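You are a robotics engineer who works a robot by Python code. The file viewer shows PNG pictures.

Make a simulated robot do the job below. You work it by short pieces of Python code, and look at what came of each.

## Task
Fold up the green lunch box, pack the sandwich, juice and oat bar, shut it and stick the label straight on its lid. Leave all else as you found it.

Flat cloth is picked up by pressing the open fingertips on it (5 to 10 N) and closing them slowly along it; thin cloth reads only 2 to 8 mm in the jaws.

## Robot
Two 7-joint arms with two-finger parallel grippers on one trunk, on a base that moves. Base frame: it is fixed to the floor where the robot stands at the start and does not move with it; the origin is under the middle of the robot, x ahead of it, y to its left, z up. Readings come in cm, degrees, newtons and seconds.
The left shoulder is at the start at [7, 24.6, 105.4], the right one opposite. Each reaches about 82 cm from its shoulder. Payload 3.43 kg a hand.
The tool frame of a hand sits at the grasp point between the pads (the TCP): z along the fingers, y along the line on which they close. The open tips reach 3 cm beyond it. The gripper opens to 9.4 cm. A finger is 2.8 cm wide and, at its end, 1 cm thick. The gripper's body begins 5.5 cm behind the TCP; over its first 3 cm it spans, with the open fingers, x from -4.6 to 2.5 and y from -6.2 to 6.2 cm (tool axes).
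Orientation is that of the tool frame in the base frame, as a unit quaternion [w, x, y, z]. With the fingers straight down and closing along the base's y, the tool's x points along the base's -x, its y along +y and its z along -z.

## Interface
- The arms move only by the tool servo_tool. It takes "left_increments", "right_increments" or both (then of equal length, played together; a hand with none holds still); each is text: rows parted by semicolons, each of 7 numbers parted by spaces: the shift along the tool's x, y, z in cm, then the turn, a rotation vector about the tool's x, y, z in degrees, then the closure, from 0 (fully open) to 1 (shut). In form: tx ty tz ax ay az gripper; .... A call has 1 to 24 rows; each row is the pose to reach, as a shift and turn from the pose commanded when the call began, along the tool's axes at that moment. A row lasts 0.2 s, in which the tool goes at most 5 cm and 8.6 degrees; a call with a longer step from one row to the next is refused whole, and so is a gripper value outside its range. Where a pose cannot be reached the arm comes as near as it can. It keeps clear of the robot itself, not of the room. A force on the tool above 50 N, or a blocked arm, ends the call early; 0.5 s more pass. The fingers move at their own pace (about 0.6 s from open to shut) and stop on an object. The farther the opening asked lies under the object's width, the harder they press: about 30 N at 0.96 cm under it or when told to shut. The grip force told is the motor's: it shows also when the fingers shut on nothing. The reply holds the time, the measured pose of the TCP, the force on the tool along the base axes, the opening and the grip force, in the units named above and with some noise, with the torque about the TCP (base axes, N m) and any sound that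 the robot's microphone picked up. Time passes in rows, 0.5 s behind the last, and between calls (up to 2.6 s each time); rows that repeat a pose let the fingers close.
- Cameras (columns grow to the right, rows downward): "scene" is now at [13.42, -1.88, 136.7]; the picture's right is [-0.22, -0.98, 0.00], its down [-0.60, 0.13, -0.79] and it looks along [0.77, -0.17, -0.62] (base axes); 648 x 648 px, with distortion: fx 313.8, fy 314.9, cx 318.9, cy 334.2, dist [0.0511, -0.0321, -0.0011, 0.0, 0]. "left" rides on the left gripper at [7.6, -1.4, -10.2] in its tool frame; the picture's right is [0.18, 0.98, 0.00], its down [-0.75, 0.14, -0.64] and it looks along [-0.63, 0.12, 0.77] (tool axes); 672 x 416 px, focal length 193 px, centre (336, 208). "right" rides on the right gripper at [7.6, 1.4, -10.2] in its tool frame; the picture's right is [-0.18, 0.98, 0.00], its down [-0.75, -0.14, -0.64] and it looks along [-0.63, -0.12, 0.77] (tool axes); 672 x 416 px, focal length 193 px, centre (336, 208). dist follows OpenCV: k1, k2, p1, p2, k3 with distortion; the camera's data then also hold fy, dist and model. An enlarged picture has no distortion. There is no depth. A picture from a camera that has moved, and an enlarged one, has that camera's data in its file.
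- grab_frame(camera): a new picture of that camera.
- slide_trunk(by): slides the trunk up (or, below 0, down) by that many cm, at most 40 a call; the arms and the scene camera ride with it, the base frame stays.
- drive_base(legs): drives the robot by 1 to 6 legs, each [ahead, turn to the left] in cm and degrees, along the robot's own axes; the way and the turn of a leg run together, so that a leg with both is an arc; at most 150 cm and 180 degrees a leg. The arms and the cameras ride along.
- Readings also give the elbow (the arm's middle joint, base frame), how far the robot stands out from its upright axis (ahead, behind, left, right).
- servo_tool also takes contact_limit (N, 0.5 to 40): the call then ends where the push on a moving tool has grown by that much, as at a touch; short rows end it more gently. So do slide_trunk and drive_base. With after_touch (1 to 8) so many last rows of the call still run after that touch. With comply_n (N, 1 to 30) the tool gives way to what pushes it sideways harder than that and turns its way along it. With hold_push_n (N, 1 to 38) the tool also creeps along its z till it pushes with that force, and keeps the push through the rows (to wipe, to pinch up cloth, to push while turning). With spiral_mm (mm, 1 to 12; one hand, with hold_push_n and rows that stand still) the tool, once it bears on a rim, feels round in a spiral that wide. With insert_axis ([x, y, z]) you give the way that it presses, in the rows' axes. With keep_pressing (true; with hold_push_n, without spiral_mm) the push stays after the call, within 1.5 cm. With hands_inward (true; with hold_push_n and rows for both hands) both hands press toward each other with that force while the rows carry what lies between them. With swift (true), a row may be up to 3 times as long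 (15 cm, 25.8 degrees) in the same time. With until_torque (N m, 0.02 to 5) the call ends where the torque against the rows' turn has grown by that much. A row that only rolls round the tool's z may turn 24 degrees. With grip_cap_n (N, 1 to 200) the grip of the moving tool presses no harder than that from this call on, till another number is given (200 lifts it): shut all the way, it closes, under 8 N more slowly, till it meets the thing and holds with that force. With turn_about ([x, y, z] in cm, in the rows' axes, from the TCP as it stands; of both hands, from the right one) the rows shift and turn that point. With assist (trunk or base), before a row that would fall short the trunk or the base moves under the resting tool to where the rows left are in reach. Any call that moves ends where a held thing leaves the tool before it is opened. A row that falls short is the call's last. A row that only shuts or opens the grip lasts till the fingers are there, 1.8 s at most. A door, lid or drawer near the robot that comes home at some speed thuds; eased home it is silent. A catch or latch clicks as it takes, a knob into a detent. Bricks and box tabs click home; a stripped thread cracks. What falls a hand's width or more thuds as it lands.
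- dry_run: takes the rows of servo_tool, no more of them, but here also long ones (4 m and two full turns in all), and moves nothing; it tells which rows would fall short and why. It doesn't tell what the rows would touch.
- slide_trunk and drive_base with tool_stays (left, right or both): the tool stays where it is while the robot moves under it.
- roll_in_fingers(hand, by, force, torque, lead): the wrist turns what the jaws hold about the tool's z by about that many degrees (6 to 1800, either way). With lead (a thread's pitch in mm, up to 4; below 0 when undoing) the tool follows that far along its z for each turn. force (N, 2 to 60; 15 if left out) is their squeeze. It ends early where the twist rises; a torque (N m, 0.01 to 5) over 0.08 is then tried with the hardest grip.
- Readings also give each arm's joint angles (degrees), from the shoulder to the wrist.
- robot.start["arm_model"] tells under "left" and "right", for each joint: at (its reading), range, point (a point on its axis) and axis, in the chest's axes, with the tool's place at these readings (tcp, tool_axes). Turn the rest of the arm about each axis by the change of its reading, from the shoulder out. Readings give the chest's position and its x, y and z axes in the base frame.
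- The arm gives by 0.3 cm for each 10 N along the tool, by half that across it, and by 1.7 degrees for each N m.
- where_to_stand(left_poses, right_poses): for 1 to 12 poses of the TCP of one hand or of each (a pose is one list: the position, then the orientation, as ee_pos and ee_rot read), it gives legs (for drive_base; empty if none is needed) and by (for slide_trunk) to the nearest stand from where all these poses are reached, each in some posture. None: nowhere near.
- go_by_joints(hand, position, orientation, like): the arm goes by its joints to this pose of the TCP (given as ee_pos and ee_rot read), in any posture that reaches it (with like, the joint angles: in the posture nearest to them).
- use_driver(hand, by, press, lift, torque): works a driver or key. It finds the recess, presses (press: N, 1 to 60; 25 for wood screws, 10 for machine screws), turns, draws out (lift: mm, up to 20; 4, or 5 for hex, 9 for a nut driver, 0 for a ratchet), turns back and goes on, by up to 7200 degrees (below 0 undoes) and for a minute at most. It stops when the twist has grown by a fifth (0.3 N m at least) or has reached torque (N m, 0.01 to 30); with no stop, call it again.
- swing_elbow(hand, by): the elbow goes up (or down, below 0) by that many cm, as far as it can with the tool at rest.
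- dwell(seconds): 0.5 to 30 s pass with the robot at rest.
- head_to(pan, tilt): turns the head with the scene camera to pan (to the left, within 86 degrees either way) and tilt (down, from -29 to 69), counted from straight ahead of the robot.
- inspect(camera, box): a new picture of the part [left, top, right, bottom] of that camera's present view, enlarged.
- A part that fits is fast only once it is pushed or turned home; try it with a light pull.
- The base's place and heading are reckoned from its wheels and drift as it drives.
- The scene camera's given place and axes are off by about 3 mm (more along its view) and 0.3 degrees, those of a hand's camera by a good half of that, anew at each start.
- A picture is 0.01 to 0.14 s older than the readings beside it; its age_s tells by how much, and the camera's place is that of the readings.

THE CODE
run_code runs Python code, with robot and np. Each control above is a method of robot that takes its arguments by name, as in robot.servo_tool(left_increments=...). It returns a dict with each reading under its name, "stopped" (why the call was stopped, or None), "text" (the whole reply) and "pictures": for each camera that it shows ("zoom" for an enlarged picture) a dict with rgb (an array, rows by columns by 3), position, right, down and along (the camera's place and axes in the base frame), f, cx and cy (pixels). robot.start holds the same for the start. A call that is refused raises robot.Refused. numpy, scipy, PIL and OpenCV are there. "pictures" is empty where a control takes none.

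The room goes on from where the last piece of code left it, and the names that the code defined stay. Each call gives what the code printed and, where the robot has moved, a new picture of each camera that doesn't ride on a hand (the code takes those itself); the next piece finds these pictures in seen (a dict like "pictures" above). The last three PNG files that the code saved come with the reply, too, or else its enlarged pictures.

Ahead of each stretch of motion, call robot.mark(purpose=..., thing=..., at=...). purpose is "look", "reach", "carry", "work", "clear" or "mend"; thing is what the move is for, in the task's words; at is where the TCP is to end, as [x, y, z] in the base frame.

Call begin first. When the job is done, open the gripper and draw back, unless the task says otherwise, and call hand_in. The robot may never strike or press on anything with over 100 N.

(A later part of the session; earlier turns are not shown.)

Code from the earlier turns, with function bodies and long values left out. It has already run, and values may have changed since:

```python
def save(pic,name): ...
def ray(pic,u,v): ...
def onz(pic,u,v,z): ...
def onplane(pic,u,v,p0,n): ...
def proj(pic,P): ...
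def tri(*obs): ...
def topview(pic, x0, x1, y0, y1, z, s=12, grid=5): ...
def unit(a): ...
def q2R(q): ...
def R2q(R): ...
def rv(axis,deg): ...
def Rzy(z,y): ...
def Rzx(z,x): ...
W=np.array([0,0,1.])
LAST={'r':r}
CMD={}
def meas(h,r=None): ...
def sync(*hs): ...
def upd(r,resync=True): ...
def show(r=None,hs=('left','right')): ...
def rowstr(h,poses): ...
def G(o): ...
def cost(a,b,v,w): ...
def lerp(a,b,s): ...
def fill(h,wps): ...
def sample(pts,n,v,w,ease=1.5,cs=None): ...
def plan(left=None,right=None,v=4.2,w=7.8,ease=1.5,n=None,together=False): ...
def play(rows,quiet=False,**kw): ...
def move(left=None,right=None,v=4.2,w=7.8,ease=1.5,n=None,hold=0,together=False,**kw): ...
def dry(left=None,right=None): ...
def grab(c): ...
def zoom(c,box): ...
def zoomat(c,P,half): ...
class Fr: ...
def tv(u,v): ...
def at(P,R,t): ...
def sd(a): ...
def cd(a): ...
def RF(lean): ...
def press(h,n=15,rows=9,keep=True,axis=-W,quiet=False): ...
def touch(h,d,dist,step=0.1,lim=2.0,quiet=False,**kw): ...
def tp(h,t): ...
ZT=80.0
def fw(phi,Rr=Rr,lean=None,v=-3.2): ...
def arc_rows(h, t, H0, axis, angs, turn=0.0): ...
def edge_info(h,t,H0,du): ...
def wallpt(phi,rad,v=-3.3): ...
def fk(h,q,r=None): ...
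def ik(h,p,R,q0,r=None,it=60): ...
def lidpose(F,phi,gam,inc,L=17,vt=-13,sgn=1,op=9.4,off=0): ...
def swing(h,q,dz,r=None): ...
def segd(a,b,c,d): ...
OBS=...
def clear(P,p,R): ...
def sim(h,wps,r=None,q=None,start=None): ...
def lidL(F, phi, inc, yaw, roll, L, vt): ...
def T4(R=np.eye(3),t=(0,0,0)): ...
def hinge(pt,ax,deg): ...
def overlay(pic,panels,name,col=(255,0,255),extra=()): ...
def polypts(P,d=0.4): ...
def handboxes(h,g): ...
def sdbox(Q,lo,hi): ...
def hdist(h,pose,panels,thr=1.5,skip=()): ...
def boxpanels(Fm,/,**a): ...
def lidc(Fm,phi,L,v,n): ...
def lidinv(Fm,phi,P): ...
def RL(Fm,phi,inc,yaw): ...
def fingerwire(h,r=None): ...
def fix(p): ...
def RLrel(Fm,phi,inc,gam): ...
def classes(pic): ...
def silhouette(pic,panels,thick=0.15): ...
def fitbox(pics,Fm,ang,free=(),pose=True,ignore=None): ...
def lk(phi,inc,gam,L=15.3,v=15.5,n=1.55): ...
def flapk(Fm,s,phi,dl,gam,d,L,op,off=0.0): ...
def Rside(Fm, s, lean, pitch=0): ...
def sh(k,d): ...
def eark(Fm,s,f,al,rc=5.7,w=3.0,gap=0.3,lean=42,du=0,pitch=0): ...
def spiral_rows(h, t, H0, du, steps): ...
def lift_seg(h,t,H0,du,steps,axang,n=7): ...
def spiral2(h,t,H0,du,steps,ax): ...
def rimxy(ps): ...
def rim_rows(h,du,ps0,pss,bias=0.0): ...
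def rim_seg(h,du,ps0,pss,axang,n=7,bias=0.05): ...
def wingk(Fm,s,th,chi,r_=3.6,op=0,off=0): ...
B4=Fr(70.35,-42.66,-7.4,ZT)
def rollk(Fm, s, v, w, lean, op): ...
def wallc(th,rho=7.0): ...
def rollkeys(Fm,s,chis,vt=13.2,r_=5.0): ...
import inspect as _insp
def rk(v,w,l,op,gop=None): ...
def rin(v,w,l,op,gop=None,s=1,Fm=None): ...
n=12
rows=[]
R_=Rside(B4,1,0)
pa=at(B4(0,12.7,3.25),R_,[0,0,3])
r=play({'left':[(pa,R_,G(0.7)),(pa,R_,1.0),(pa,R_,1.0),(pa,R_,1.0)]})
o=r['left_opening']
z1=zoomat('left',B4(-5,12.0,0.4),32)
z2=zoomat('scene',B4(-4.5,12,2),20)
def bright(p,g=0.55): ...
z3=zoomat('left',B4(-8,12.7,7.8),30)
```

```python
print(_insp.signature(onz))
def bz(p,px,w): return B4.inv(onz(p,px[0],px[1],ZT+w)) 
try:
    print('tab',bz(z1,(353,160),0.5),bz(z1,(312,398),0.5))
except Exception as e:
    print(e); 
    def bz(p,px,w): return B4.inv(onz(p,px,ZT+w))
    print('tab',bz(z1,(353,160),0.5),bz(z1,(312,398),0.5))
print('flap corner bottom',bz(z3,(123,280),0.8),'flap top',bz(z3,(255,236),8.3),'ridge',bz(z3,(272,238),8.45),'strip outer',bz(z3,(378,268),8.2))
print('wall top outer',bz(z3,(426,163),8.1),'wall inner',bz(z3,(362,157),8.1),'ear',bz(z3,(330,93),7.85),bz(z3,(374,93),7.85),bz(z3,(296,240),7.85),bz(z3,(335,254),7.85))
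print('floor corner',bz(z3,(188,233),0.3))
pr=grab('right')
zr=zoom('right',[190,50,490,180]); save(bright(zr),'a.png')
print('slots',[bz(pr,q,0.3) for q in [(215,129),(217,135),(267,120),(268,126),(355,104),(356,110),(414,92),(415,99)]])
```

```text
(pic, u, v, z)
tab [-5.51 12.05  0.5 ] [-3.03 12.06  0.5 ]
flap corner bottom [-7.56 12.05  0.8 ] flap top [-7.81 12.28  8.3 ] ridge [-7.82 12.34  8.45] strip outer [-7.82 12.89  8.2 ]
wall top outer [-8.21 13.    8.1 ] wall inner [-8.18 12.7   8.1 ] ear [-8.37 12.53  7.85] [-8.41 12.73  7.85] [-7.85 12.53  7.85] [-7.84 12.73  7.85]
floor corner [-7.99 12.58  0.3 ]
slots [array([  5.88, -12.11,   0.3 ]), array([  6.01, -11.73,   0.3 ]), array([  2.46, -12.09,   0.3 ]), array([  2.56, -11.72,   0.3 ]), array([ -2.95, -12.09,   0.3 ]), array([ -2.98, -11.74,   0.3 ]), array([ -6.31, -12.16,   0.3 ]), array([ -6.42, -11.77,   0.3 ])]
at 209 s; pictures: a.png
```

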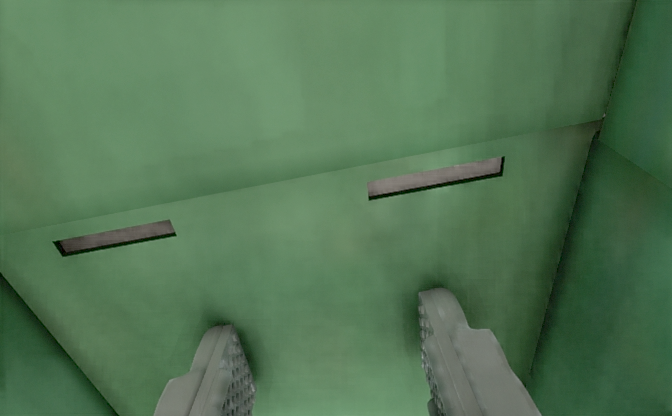

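```python
print('crease',bz(zr,(150,207),0.3),bz(zr,(500,138),0.3),'slot',bz(zr,(368,182),0.3),bz(zr,(370,199),0.3),bz(zr,(504,156),0.3),bz(zr,(502,176),0.3))
R_=Rside(B4,1,0)
P=lambda v,w:at(B4(0,v,w),R_,[0,0,3])
r=play({'left':[(P(12.65,3.2),R_,G(1.9)),(P(12.55,2.8),R_,G(1.9)),(P(12.55,2.0),R_,G(1.9)),(P(12.55,1.3),R_,G(1.9)),(P(12.55,1.0),R_,G(1.9))]},contact_limit=15)
print([l for l in r['text'].split('\n') if 'ound' in l or 'lick' in l])
o=r['left_opening']
print('outer',B4.inv(tp('left',[0,o/2,3])),'inner',B4.inv(tp('left',[0,-o/2,3])))
z1=zoomat('left',B4(-5,12.0,0.4),40); save(bright(z1),'a.png')
z2=zoomat('scene',B4(-4.5,12,2),20); save(bright(z2),'b.png')
```

```text
crease [  2.91 -12.5    0.3 ] [ -6.2  -12.59   0.3 ] slot [ -2.91 -12.13   0.3 ] [ -2.93 -11.69   0.3 ] [ -6.36 -12.16   0.3 ] [ -6.38 -11.68   0.3 ]
t 211.2 stopped: None ["left joints allow a turn about the tool's z of: [260.0, -100.0]"]
  left p [ 71.99 -30.25  84.07] F [ 0.  -0.4  1.8] M [-0.08  0.05  0.05] open 1.91 gf 1.1 elb [ 57.42 -13.56 128.26] q [118  -1  30  93 -33 -44  57]
[]
outer [ 0.01 13.47  1.07] inner [ 0.01 11.56  1.07]
at 211 s; pictures: scene, a.png, b.png
```

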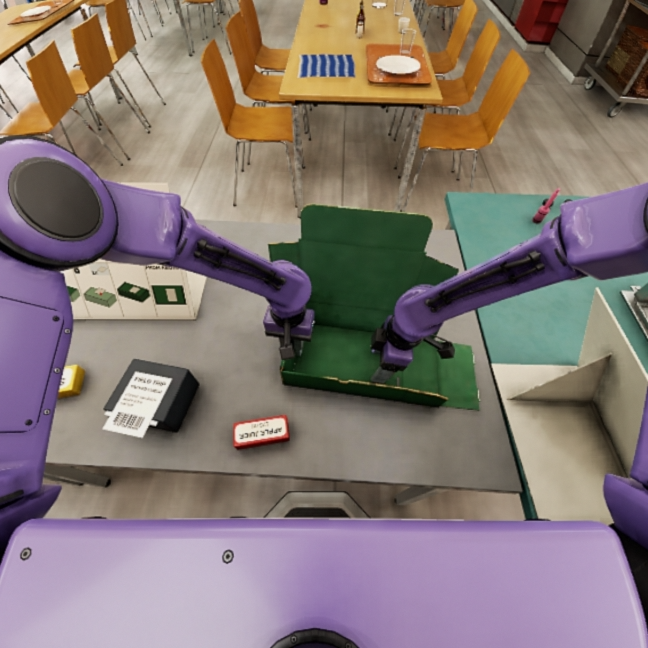

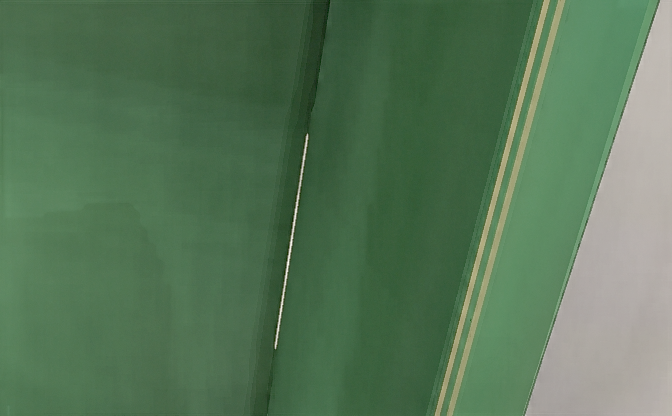

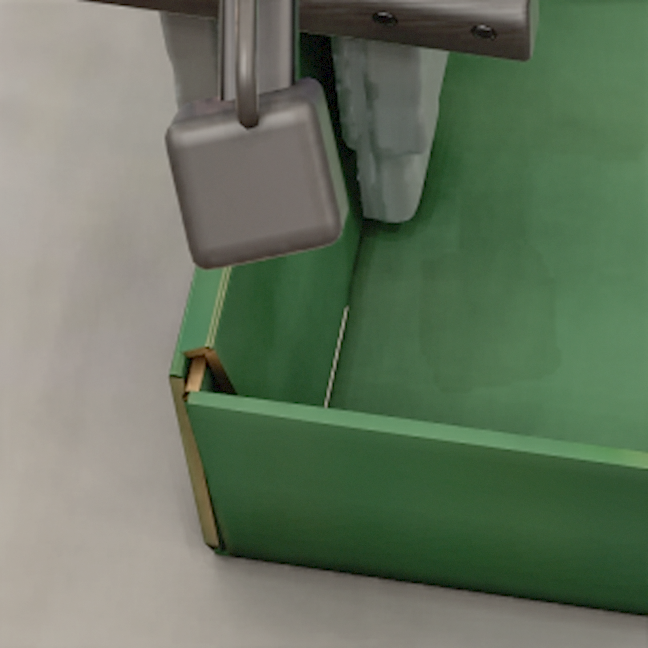

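```python
r=play({'left':[(P(12.7,1.0),R_,G(1.2)),(P(12.8,1.0),R_,G(0.6)),(P(12.85,1.0),R_,1.0),(P(12.85,1.0),R_,1.0),(P(12.85,1.0),R_,1.0)]})
print(r['text'][:300]); print([l for l in r['text'].split('\n') if 'ound' in l or 'lick' in l])
o=r['left_opening']
print('outer',B4.inv(tp('left',[0,o/2,3])),'inner',B4.inv(tp('left',[0,-o/2,3])))
z1=zoomat('left',B4(-5,12.0,0.4),40); save(bright(z1),'a.png')
z2=zoomat('scene',B4(-4.5,12,2),20); save(bright(z2),'b.png')
```

```text
t 212.6 stopped: None ["left joints allow a turn about the tool's z of: [260.0, -110.0]"]
  left p [ 71.92 -29.87  83.96] F [-0.1 -1.6  1.4] M [0.12 0.03 0.1 ] open 1.29 gf 17.9 elb [ 57.48 -13.9  127.87] q [118  -1  30  93 -33 -44  57]
time: 212.6
left_ee_pos: [71.92, -29.87, 83.96]
left_ee_rot: [-0.001, 0.065, 0.998, 0.0]
left_force: [-0.1, -1.6, 1.4]
left_mean force: [-0.45, -1.66, 2.26]
left_moment: [0.12, 0.03, 0.1]
left_opening: 1.29
left_finger_force: 17.9
left_joint angles: [118.1, -1.1, 29.7, 93.1, -33.4, -43.6, 57.0]
left
[]
outer [-0.1  13.53  0.96] inner [-0.1  12.24  0.96]
at 213 s; pictures: scene, a.png, b.png
```

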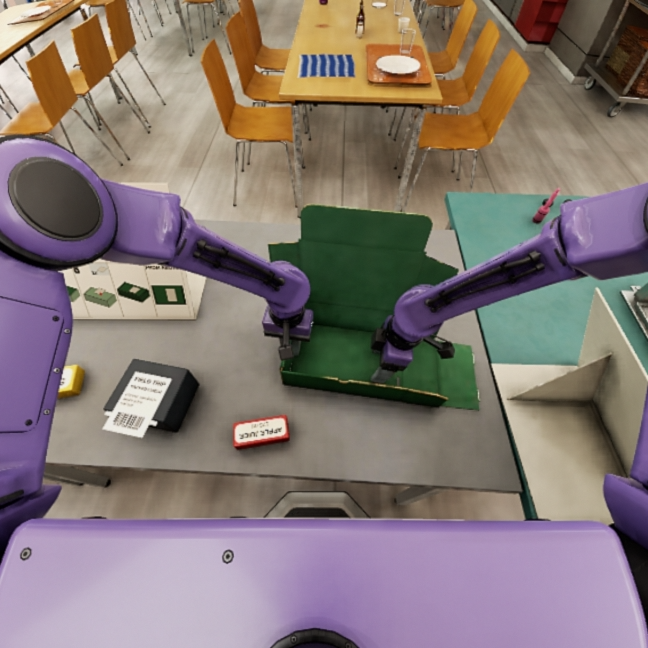

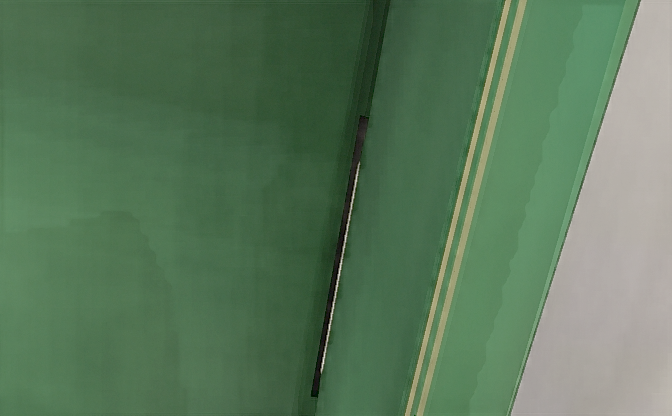

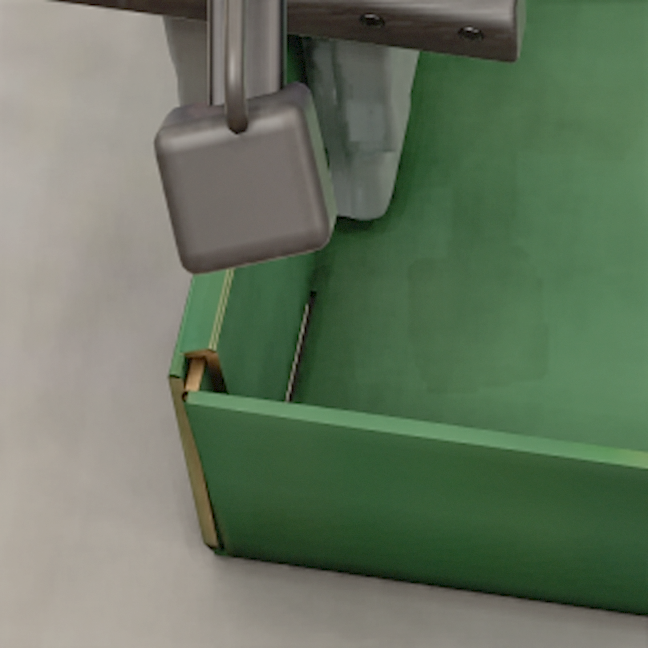

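```python
n=8
r=play({'left':[(P(12.85,1.0-1.5*(i+1)/n),R_,1.0) for i in range(n)]},contact_limit=36)
print(r['text'][:260]); print([l for l in r['text'].split('\n') if 'ound' in l or 'lick' in l])
o=r['left_opening']
print('outer',B4.inv(tp('left',[0,o/2,3])),'inner',B4.inv(tp('left',[0,-o/2,3])), B4.inv(at(*[-1*0+x for x in (meas('left')[0],meas('left')[1])],[0,0,-3])))
z1=zoomat('left',B4(-5,12.0,0.4),40); save(bright(z1),'a.png')
z2=zoomat('scene',B4(-4.5,12,2),20); save(bright(z2),'b.png')
```

```text
!! off left 1.27 0.6
t 214.7 stopped: None ["left joints allow a turn about the tool's z of: [250.0, -110.0]"]
  left p [ 71.9  -30.01  83.76] F [-4.5  1.9 27.3] M [ 0.11 -0.08  0.08] open 1.33 gf 19.2 elb [ 57.51 -13.75 127.96] q [118  -2  29  93 -34 -42  57]
time: 214.7
left_ee_pos: [71.9, -30.01, 83.76]
left_ee_rot: [0.005, 0.063, 0.998, 0.0]
left_force: [-4.5, 1.9, 27.3]
left_moment: [0.11, -0.08, 0.08]
left_opening: 1.33
left_finger_force: 19.2
left_joint angles: [117.7, -1.6, 29.2, 92.7, -34.0, -42.5, 56.9]
le
[]
outer [-0.06 13.41  0.76] inner [-0.06 12.08  0.76] [-0.06 12.75  0.76]
at 215 s; pictures: scene, a.png, b.png
```

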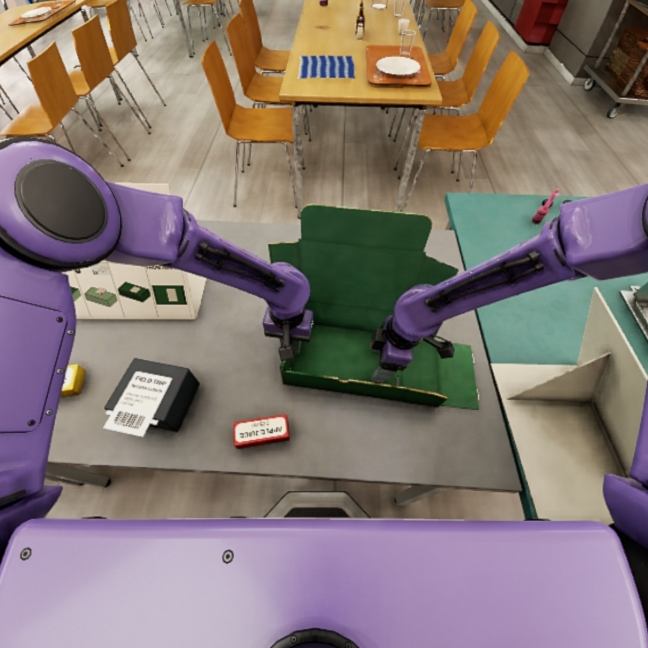

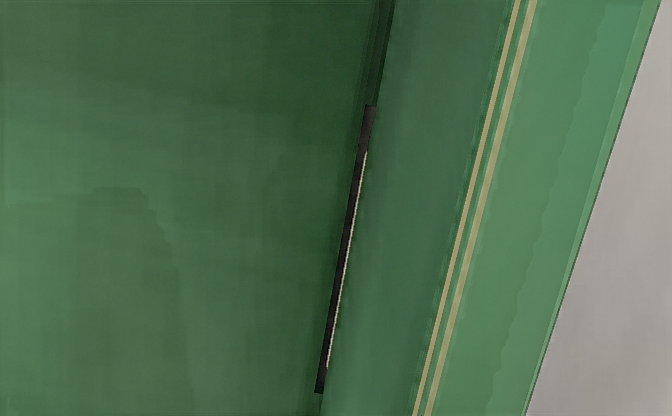

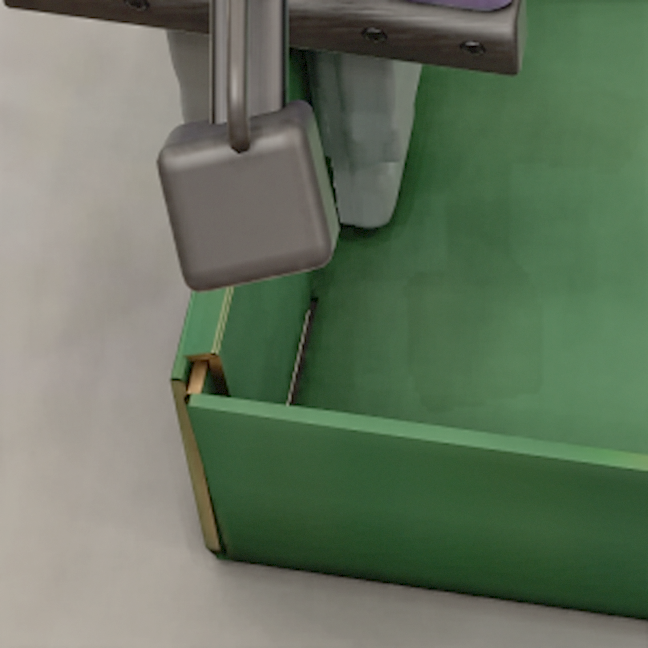

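```python
n=4
r=play({'left':[(P(12.85,-0.5-0.65*(i+1)/n),R_,1.0) for i in range(n)]},contact_limit=13)
print(r['text'])
o=r['left_opening']
print('outer',B4.inv(tp('left',[0,o/2,3])),'inner',B4.inv(tp('left',[0,-o/2,3])))
z1=zoomat('left',B4(-5,12.0,0.4),40); save(bright(z1),'a.png')
z2=zoomat('scene',B4(-4.5,12,2),20); save(bright(z2),'b.png')
```

```text
!! off left 1.43 0.6
t 216.1 stopped: None ["left joints allow a turn about the tool's z of: [250.0, -110.0]"]
  left p [ 72.09 -29.98  83.28] F [-4.3  3.8 36.3] M [0.04 0.05 0.1 ] open 1.31 gf 18.9 elb [ 57.77 -13.98 127.41] q [117  -2  29  92 -34 -42  56]
time: 216.1
left_ee_pos: [72.09, -29.98, 83.28]
left_ee_rot: [0.005, 0.064, 0.998, -0.002]
left_force: [-4.3, 3.8, 36.3]
left_moment: [0.04, 0.05, 0.1]
left_opening: 1.31
left_finger_force: 18.9
left_joint angles: [116.9, -1.7, 29.0, 92.1, -34.0, -42.2, 56.5]
left_elbow: [57.77, -13.98, 127.41]
right_ee_pos: [68.3, -50.02, 83.53]
right_ee_rot: [0.065, -0.666, 0.741, 0.059]
right_force: [6.7, -1.9, 26.4]
right_still pressing with: 27
right_moment: [-0.34, -0.39, -0.16]
right_opening: 5.99
right_finger_force: 0.1
right_joint angles: [123.5, 15.2, 21.4, 110.7, -41.8, -25.1, -30.6]
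right_elbow: [56.84, -67.48, 130.28]
left joints allow a turn about the tool's z of: [250.0, -110.0]
trunk travel left (down, up): [-74.8, 9.2]
robot x, y, heading: [24.0, -37.29, 1.3]
stands out: [53.6, 27.2, 30.9, 37.8]
chest position: [23.7, -36.97, 116.84]
chest axes: [[0.9997, 0.0224, 0.0057], [-0.0224, 0.9998, -0.0006], [-0.0058, 0.0004, 1.0]]
head pan, tilt: [0.0, 57.9]
outer [ 0.12 13.44  0.28] inner [ 0.12 12.13  0.28]
at 216 s; pictures: scene, a.png, b.png
```

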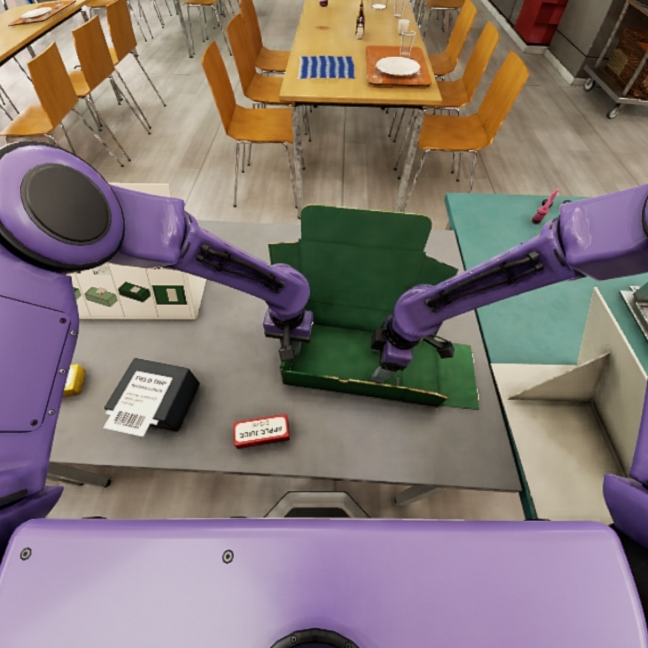

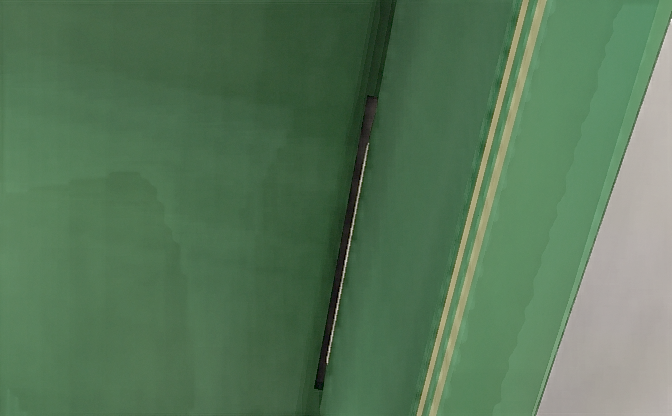

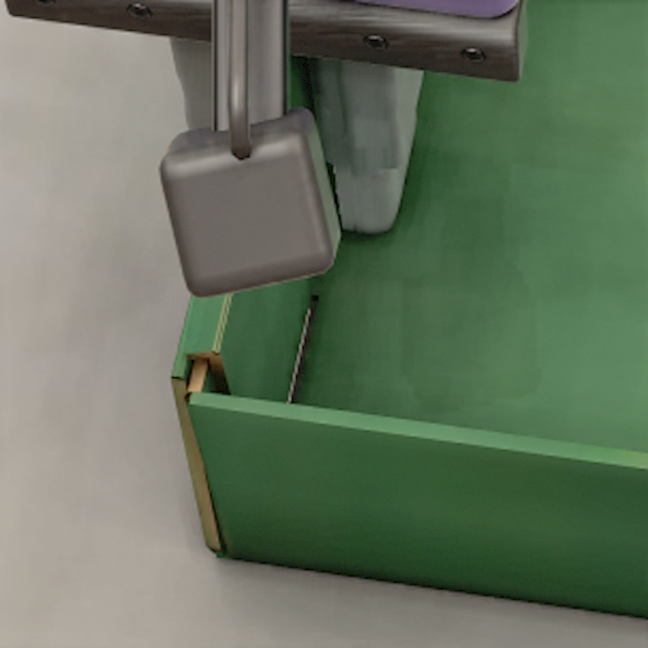

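```python
r=play({'left':[(P(12.75,-0.6),R_,1.0),(P(12.65,0.0),R_,G(1.7)),(P(12.5,0.5),R_,G(2.2)),(P(12.45,0.8),R_,G(2.2)),(P(12.45,0.8),R_,G(2.2))]})
print([l for l in r['text'].split('\n') if 'ound' in l or 'lick' in l])
o=r['left_opening']
print('outer',B4.inv(tp('left',[0,o/2,3])),'inner',B4.inv(tp('left',[0,-o/2,3])))
z1=zoomat('left',B4(-5,12.0,0.4),40); save(bright(z1),'a.png')
z2=zoomat('scene',B4(-4.5,12,2),20); save(bright(z2),'b.png')
```

```text
t 218.0 stopped: None ["left joints allow a turn about the tool's z of: [260.0, -100.0]"]
  left p [ 72.01 -30.21  83.85] F [ 1.5 -1.6 -1.1] M [-0.02  0.    0.03] open 2.17 gf 0.8 elb [ 57.48 -14.16 128.05] q [118  -2  30  93 -33 -44  56]
[]
outer [ 0.02 13.64  0.85] inner [ 0.03 11.47  0.85]
at 218 s; pictures: scene, a.png, b.png
```

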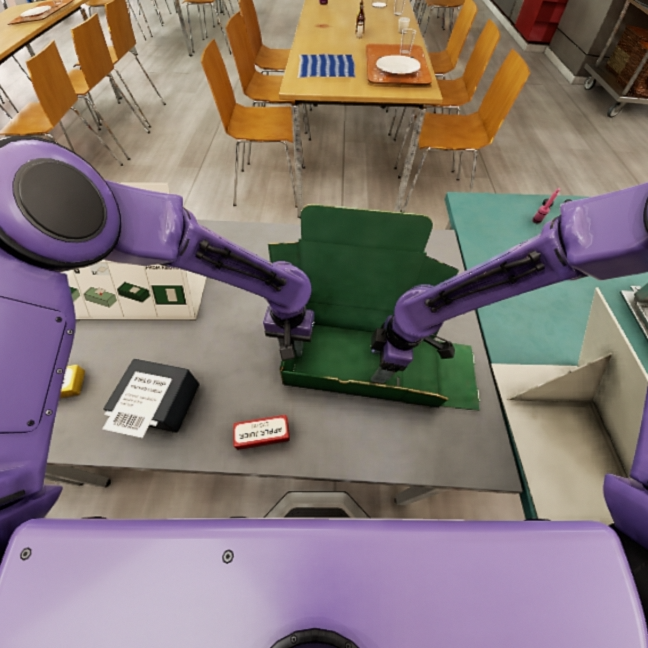

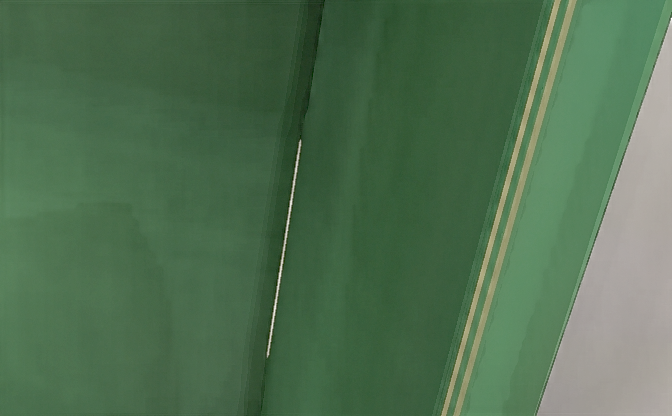

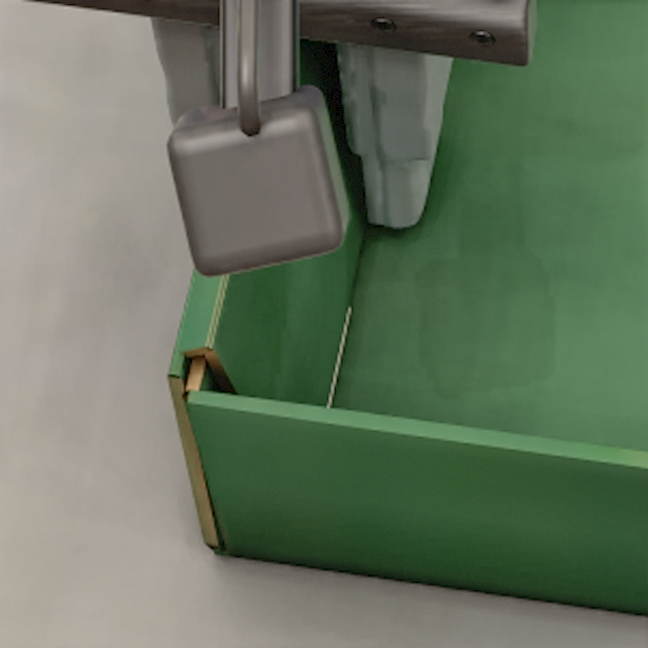

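```python
z1=zoomat('scene',B4(0,-22,0),45); save(bright(z1),'a.png')
pz=fix(zoomat('scene',B4(3,0,10),170))
Fq,aq=fitbox(pz,B4,dict(F=90,B=86,fL=-17,eFL=90,eBL=90,wL=90,iL=180),free=('B','F','lid'))
z2=zoomat('scene',np.array([88,16,93.]),105); save(z2,'b.png')
z3=zoomat('left',B4(-8,12.7,7.8),30); save(bright(z3),'c.png')
```

```text
fit [ 70.36 -42.47] -7.38 {'F': 92.9, 'B': 84.6, 'fL': -17.0, 'eFL': 90.0, 'eBL': 90.0, 'wL': 90.0, 'iL': 180.0, 'lid': -0.5} 3572 5528
at 218 s; pictures: a.png, b.png, c.png
```

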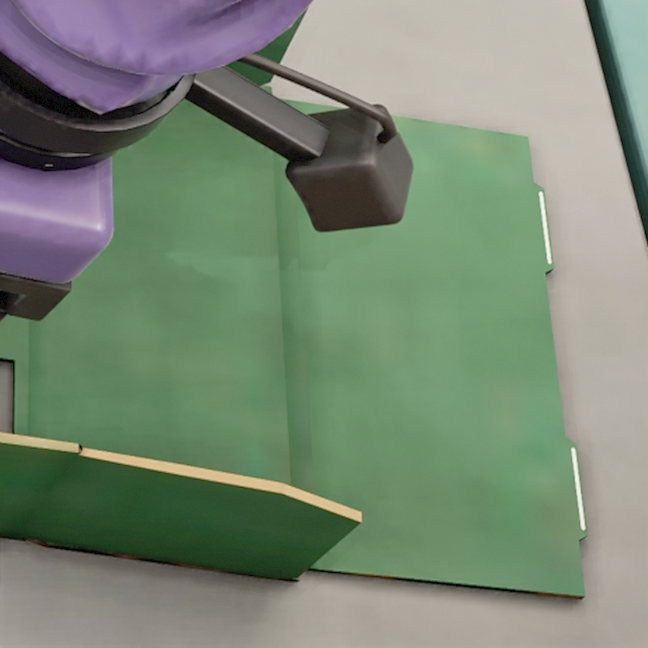

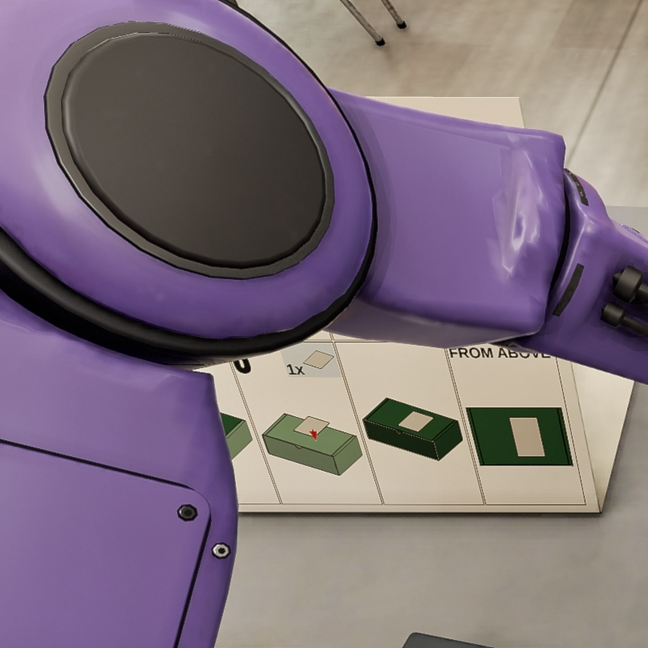

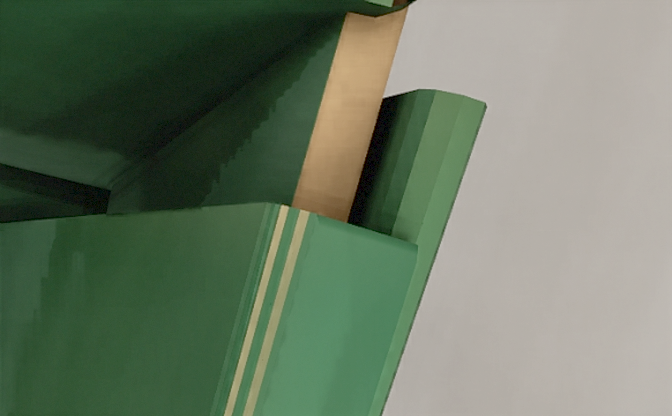

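```python
def pk(u,v,w,pitch,op,s=1,Fm=None,lean=0):
    Fm=Fm or B4
    R_=Rside(Fm,s,lean,pitch); return (at(Fm(u,s*v,w),R_,[0,0,3]),R_,G(op))
pn=boxpanels(B4,F=92,B=86,fL=-17,eFL=90,eBL=90,wL=90,iL=180)
lidp={k:pn[k] for k in ('lid','tuck','fL','B','F')}
for k in [pk(-3,12.7,2.6,20,1.6),pk(-3,12.8,0.9,20,1.2),pk(-4,12.8,1.2,25,1.2)]:
    sim('left',[k]); print(hdist('left',k,lidp))
z2=zoomat('scene',meas('right')[0]+np.array([0,0,7]),45); save(bright(z2),'b.png')
```

```text
left p [ 70.03 -29.81  85.42] err 0.00 q [111   1  35  81 -13 -73  54] elb [ 58.41 -12.53 125.02] wr [ 76.47 -30.65 103.28] (np.float64(21.3), 'cam', 'disp1')
[(-0.18, 'wrist', 'tuck'), (0.37, 'wrist', 'lid'), (0.54, 'wrist', 'fL')]
left p [ 70.04 -29.71  83.72] err 0.00 q [108   1  34  79 -15 -72  53] elb [ 58.72 -12.77 123.84] wr [ 76.48 -30.55 101.58] (np.float64(21.1), 'cam', 'disp1')
[(-0.26, 'wrist', 'tuck'), (-0.21, 'wrist', 'lid'), (-0.04, 'wrist', 'fL'), (0.42, 'f+', 'table'), (0.42, 'f-', 'table')]
left p [ 69.29 -29.61  83.92] err 0.00 q [107   1  35  77 -10 -78  54] elb [ 58.92 -12.88 122.95] wr [ 77.25 -30.65 101.14] (np.float64(21.1), 'cam', 'disp1')
[(-1.1, 'wrist', 'lid'), (-1.07, 'wrist', 'fL'), (-0.08, 'wrist', 'tuck'), (0.61, 'f+', 'table'), (0.61, 'f-', 'table')]
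at 218 s; pictures: b.png
```

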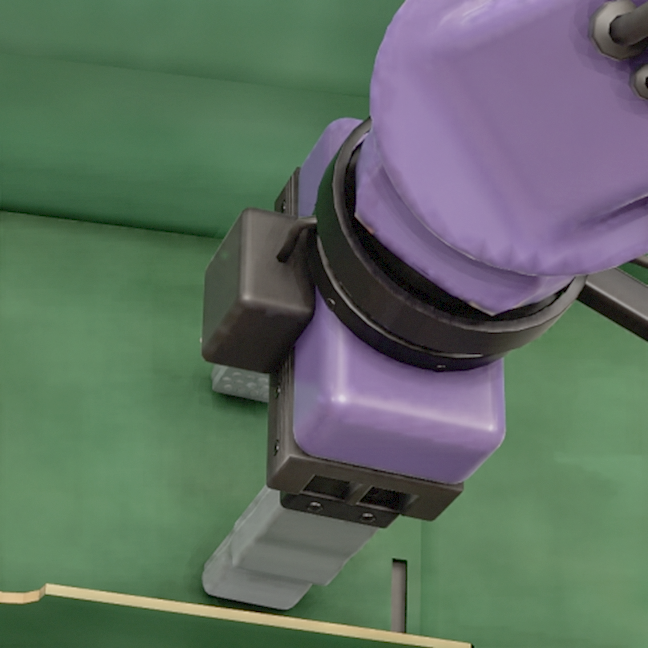

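```python
k=pk(-5.2,12.8,1.0,20,1.15); print(hdist('left',k,lidp))
robot.mark(purpose='work',thing='left side wall of the lunch box (tabs into slots)',at=[float(x) for x in k[0]])
rows=[pk(-0.8,12.5,1.3,3,2.2),pk(-2.2,12.5,1.9,8,2.2),pk(-3.6,12.5,2.3,13,2.2),pk(-4.7,12.55,2.4,18,2.0),pk(-5.2,12.7,2.3,20,1.5),pk(-5.2,12.8,2.2,20,1.15),pk(-5.2,12.82,2.1,20,1.15)]
r=play({'left':rows},contact_limit=12)
snd=lambda r:[l for l in r['text'].split('\n') if not l.startswith(('time','left','right','trunk','robot','stands','chest','head'))]
print(snd(r))
if not r['stopped']:
    n=12
    r=play({'left':[pk(-5.2,12.82,2.1-2.3*(i+1)/n,20,1.15) for i in range(n)]},contact_limit=34)
    print(snd(r))
o=r['left_opening']
print('outer',B4.inv(tp('left',[0,o/2,3])),'inner',B4.inv(tp('left',[0,-o/2,3])),'rail',B4.inv(tp('left',[-2.5,0,-5.5])))
z1=zoomat('left',B4(-6,12.0,3),70); save(bright(z1),'a.png')
z2=zoomat('scene',B4(-2,12,4),40); save(bright(z2),'b.png')
```

```text
[(0.52, 'f+', 'table'), (0.52, 'f-', 'table')]
!! off left 0.62 0.4
t 220.5 stopped: None ["left joints allow a turn about the tool's z of: [290.0, -120.0]"]
  left p [ 68.31 -29.43  85.35] F [ 7.  -4.5  6.5] M [-0.03 -0.07  0.18] open 1.4 gf 8.8 elb [ 58.16 -12.21 125.76] q [113   2  35  86 -15 -69  54]
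[]
!! off left 1.26 1.7
t 223.4 stopped: None ["left joints allow a turn about the tool's z of: [290.0, -130.0]"]
  left p [ 68.15 -29.49  83.84] F [ 0.4 -2.3 29.3] M [-0.08 -1.03  0.04] open 1.41 gf 8.3 elb [ 58.62 -12.34 125.31] q [112   2  34  86 -17 -66  54]
[]
outer [-4.82 13.49  0.99] inner [-4.82 12.08  0.99] rail [ 0.23 12.77  8.27]
at 225 s; pictures: scene, a.png, b.png
```

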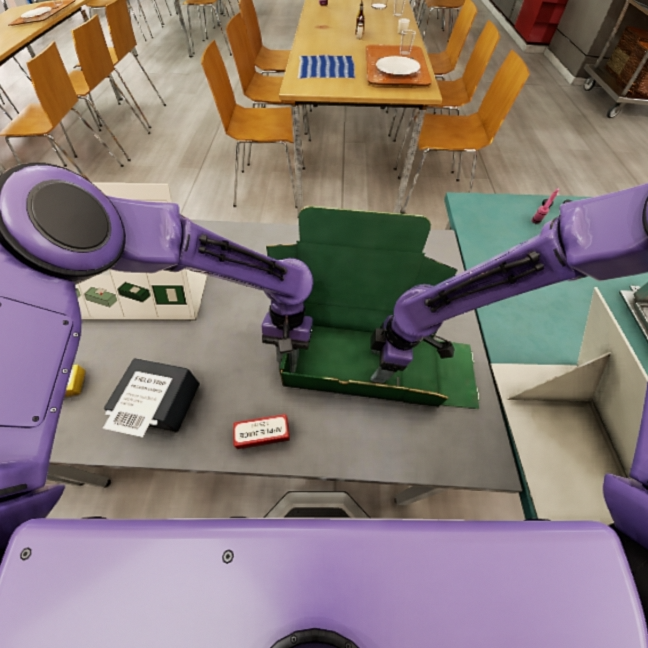

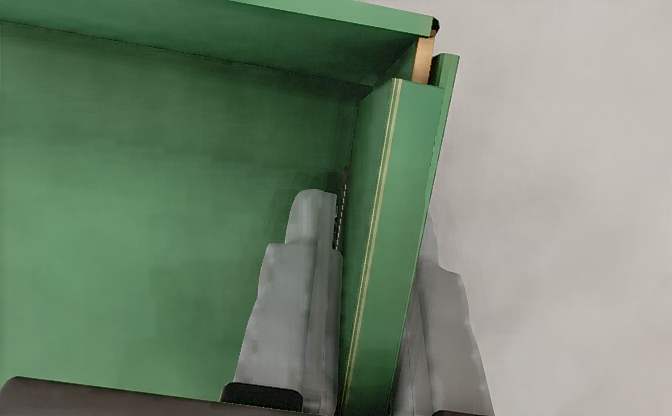

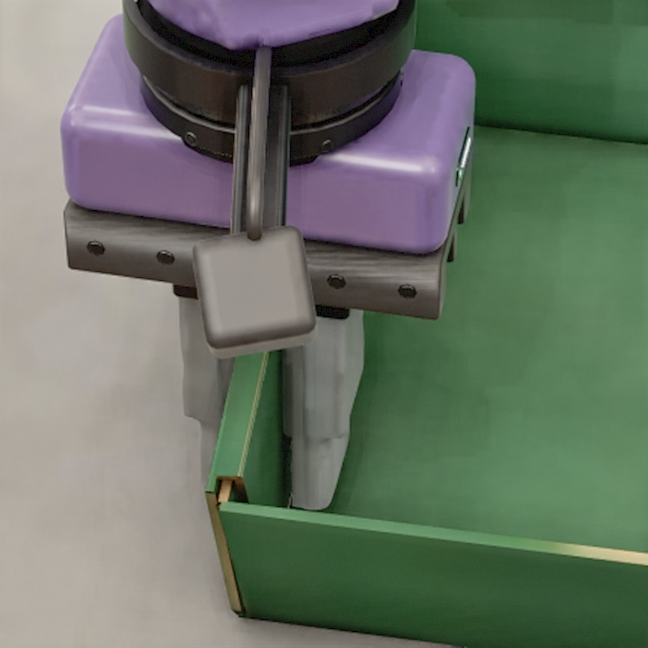

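```python
z0=zoomat('left',B4(-5.5,12.1,0.3),32); save(bright(z0,0.45),'c.png')
k=pk(-5.2,12.82,-0.25,20,0)
r=play({'left':[k,k,k,k]}); print(snd(r))
o=r['left_opening']
print('outer',B4.inv(tp('left',[0,o/2,3])),'inner',B4.inv(tp('left',[0,-o/2,3])),'rail',B4.inv(tp('left',[-2.5,0,-5.5])))
z1=zoomat('left',B4(-5.5,12.1,0.3),32); save(bright(z1,0.45),'a.png')
z2=zoomat('scene',B4(-6,12,4),20); save(bright(z2),'b.png')
```

```text
!! off left 1.15 2.0
t 226.3 stopped: None ["left joints allow a turn about the tool's z of: [280.0, -130.0]"]
  left p [ 68.16 -29.53  83.67] F [ 2.9 -1.4 29.5] M [-0.11 -0.15  0.04] open 1.35 gf 29.7 elb [ 58.5  -12.6  125.06] q [112   2  33  86 -17 -65  54]
[]
outer [-4.79 13.41  0.81] inner [-4.79 12.06  0.82] rail [ 0.21 12.75  8.13]
at 226 s; pictures: scene, c.png, a.png, b.png
```

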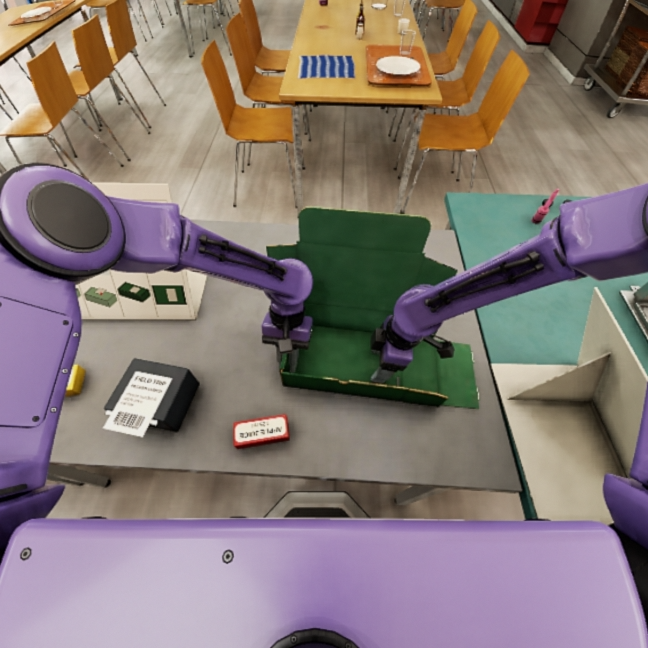

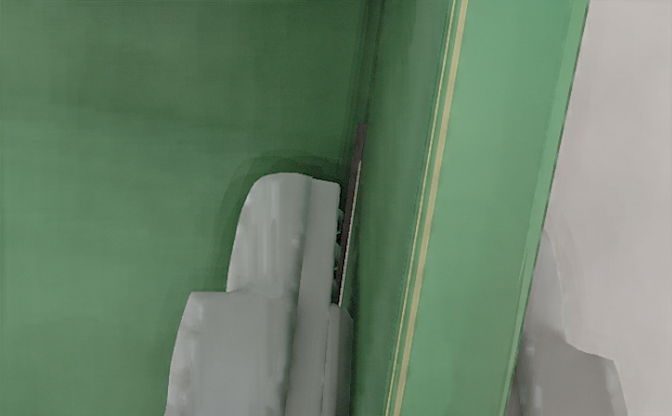

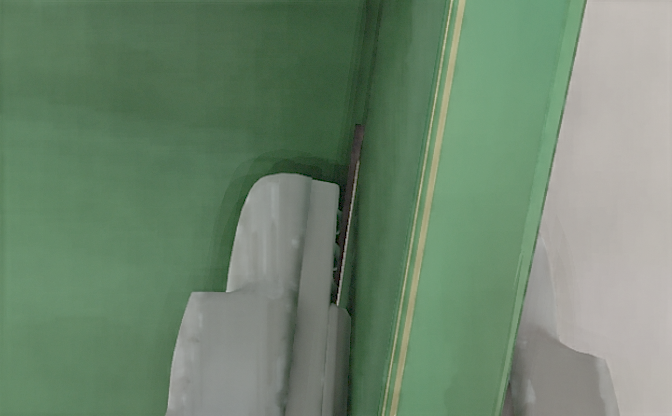

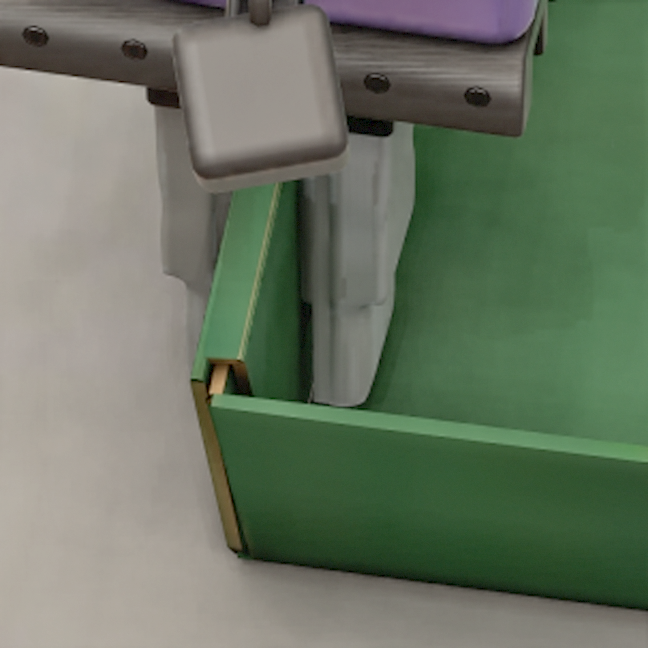

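```python
k=pk(-5.2,12.82,-0.25,20,2.6)
r=play({'left':[k,k,k]}); print(snd(r))
o=r['left_opening']
print('outer',B4.inv(tp('left',[0,o/2,3])),'inner',B4.inv(tp('left',[0,-o/2,3])),'rail',B4.inv(at(*meas('left'),[-2.5,0,-5.5])))
z1=zoomat('left',B4(-5.5,12.1,0.3),32); save(bright(z1,0.45),'a.png')
z2=zoomat('scene',B4(-6,12,4),20); save(bright(z2),'b.png')
z3=zoomat('left',B4(-8,12.7,7.8),30); save(bright(z3),'c.png')
```

```text
!! off left 1.41 2.5
t 228.3 stopped: None ["left joints allow a turn about the tool's z of: [290.0, -120.0]"]
  left p [ 68.29 -29.45  83.91] F [-0.4 -1.3  2.1] M [ 0.   -0.22 -0.07] open 2.63 gf 0.0 elb [ 58.39 -12.35 125.52] q [112   2  33  87 -18 -64  53]
[]
outer [-4.65 14.13  1.04] inner [-4.64 11.5   1.06] rail [-7.78 12.8  -0.58]
at 228 s; pictures: scene, a.png, b.png, c.png
```

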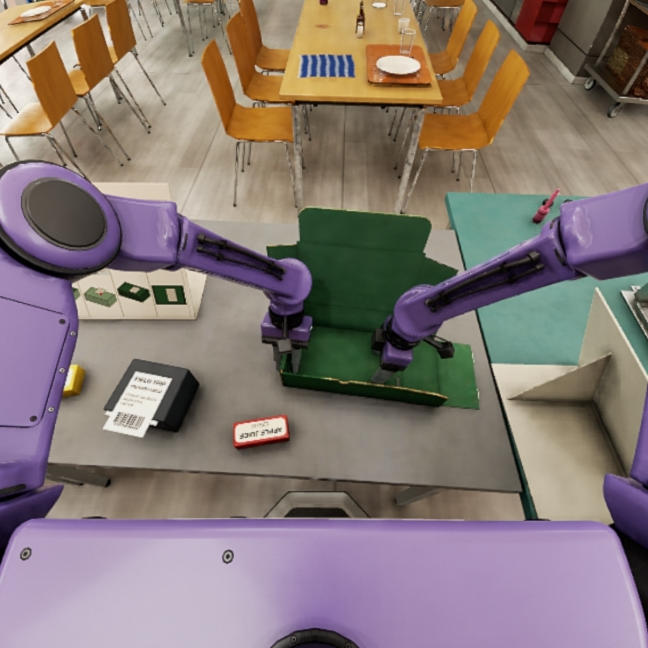

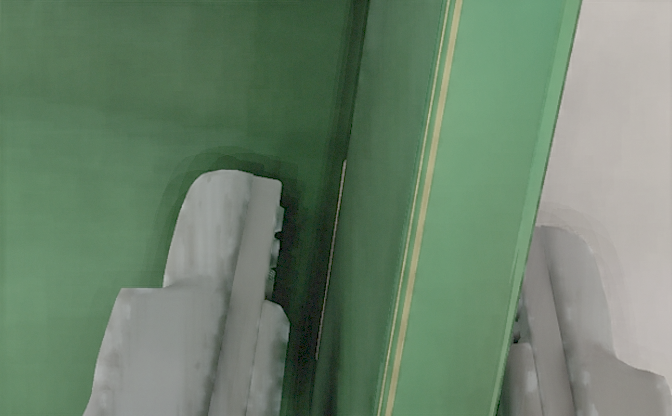

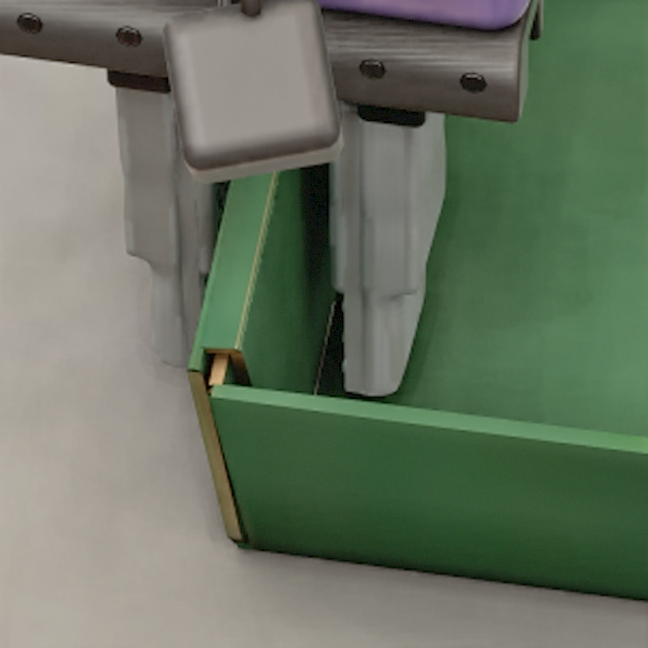

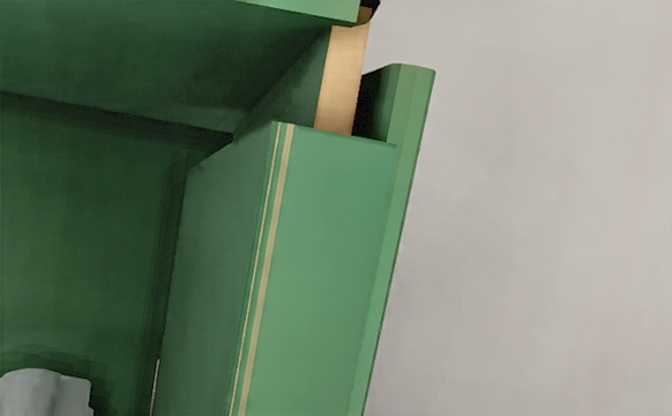

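```python
sync('left')
p,R=CMD['left']
robot.mark(purpose='clear',thing='left side wall of the lunch box',at=[float(x) for x in p+1.6*W])
r=play({'left':[(p+0.5*W,R,G(3.0)),(p+1.1*W,R,G(3.4)),(p+1.6*W,R,G(3.4))]}); print(snd(r))
o=r['left_opening']
print('outer',B4.inv(tp('left',[0,o/2,3])),'inner',B4.inv(tp('left',[0,-o/2,3])),'rail',B4.inv(tp('left',[-2.5,0,-5.5])))
z1=zoomat('left',B4(-5.5,12.1,0.3),32); save(bright(z1,0.45),'a.png')
z2=zoomat('scene',B4(-6,12,4),20); save(bright(z2),'b.png')
z3=zoomat('left',B4(-8,12.7,7.8),30); save(bright(z3),'c.png')
```

```text
!! off left 1.56 2.6
t 230.1 stopped: None ["left joints allow a turn about the tool's z of: [290.0, -120.0]", 'heard: click, click']
  left p [ 67.84 -29.11  84.06] F [0.1 1.1 1.5] M [-0.05 -0.04  0.02] open 3.42 gf 0.1 elb [ 58.47 -12.16 125.23] q [112   2  33  86 -15 -68  53]
['heard: click, click']
outer [-5.27 14.82  1.24] inner [-5.26 11.4   1.24] rail [ 0.   13.12  8.37]
at 230 s; pictures: scene, a.png, b.png, c.png
```

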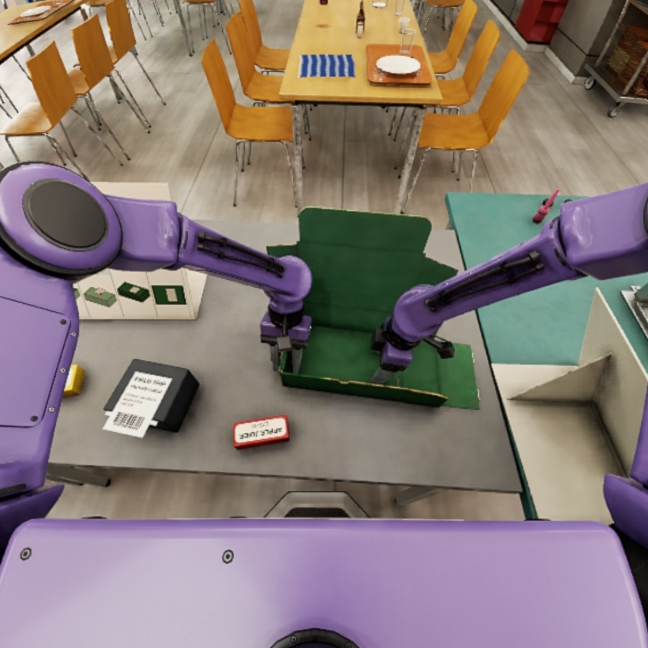

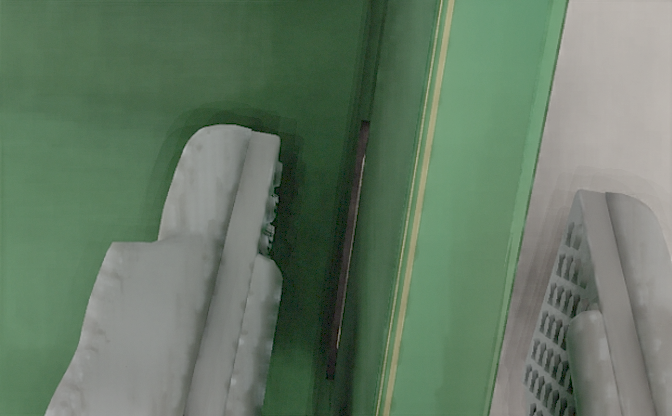

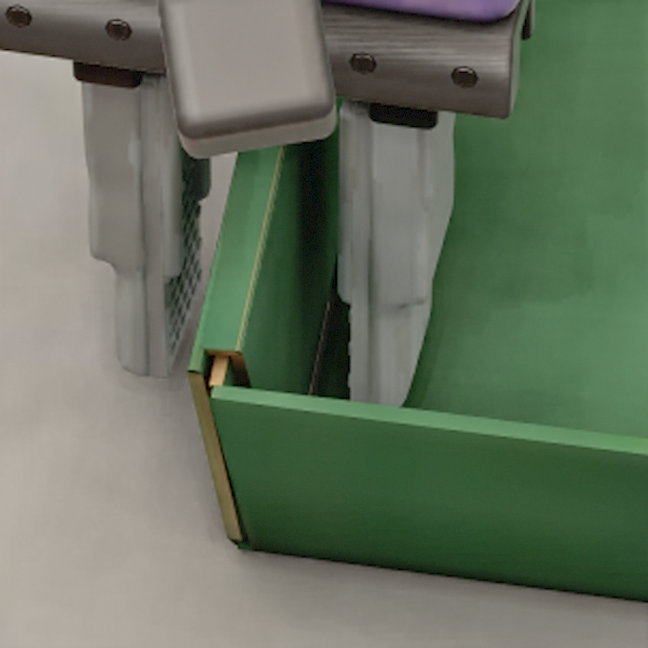

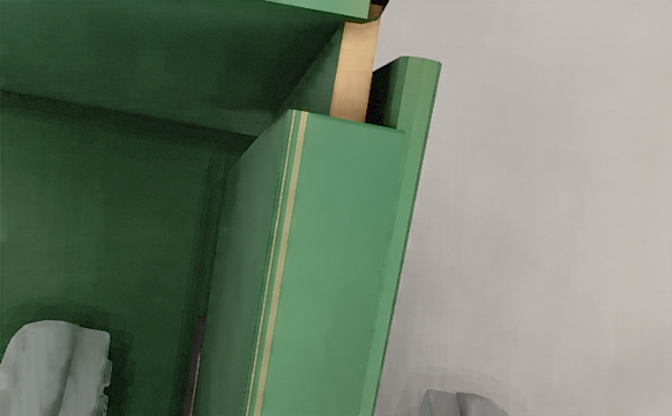

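```python
sync('left')
print(OBS.keys() if isinstance(OBS,dict) else OBS)
print(LAST['r']['left_force'],LAST['r']['right_force'])
```

```text
dict_keys(['nbtop', 'nbend', 'nbgus', 'cardside', 'cardtop', 'disp1', 'disp2'])
[0.1, 1.1, 1.5] [-0.9, -1.5, 25.6]
at 230 s; pictures: none, as the robot has not moved
```

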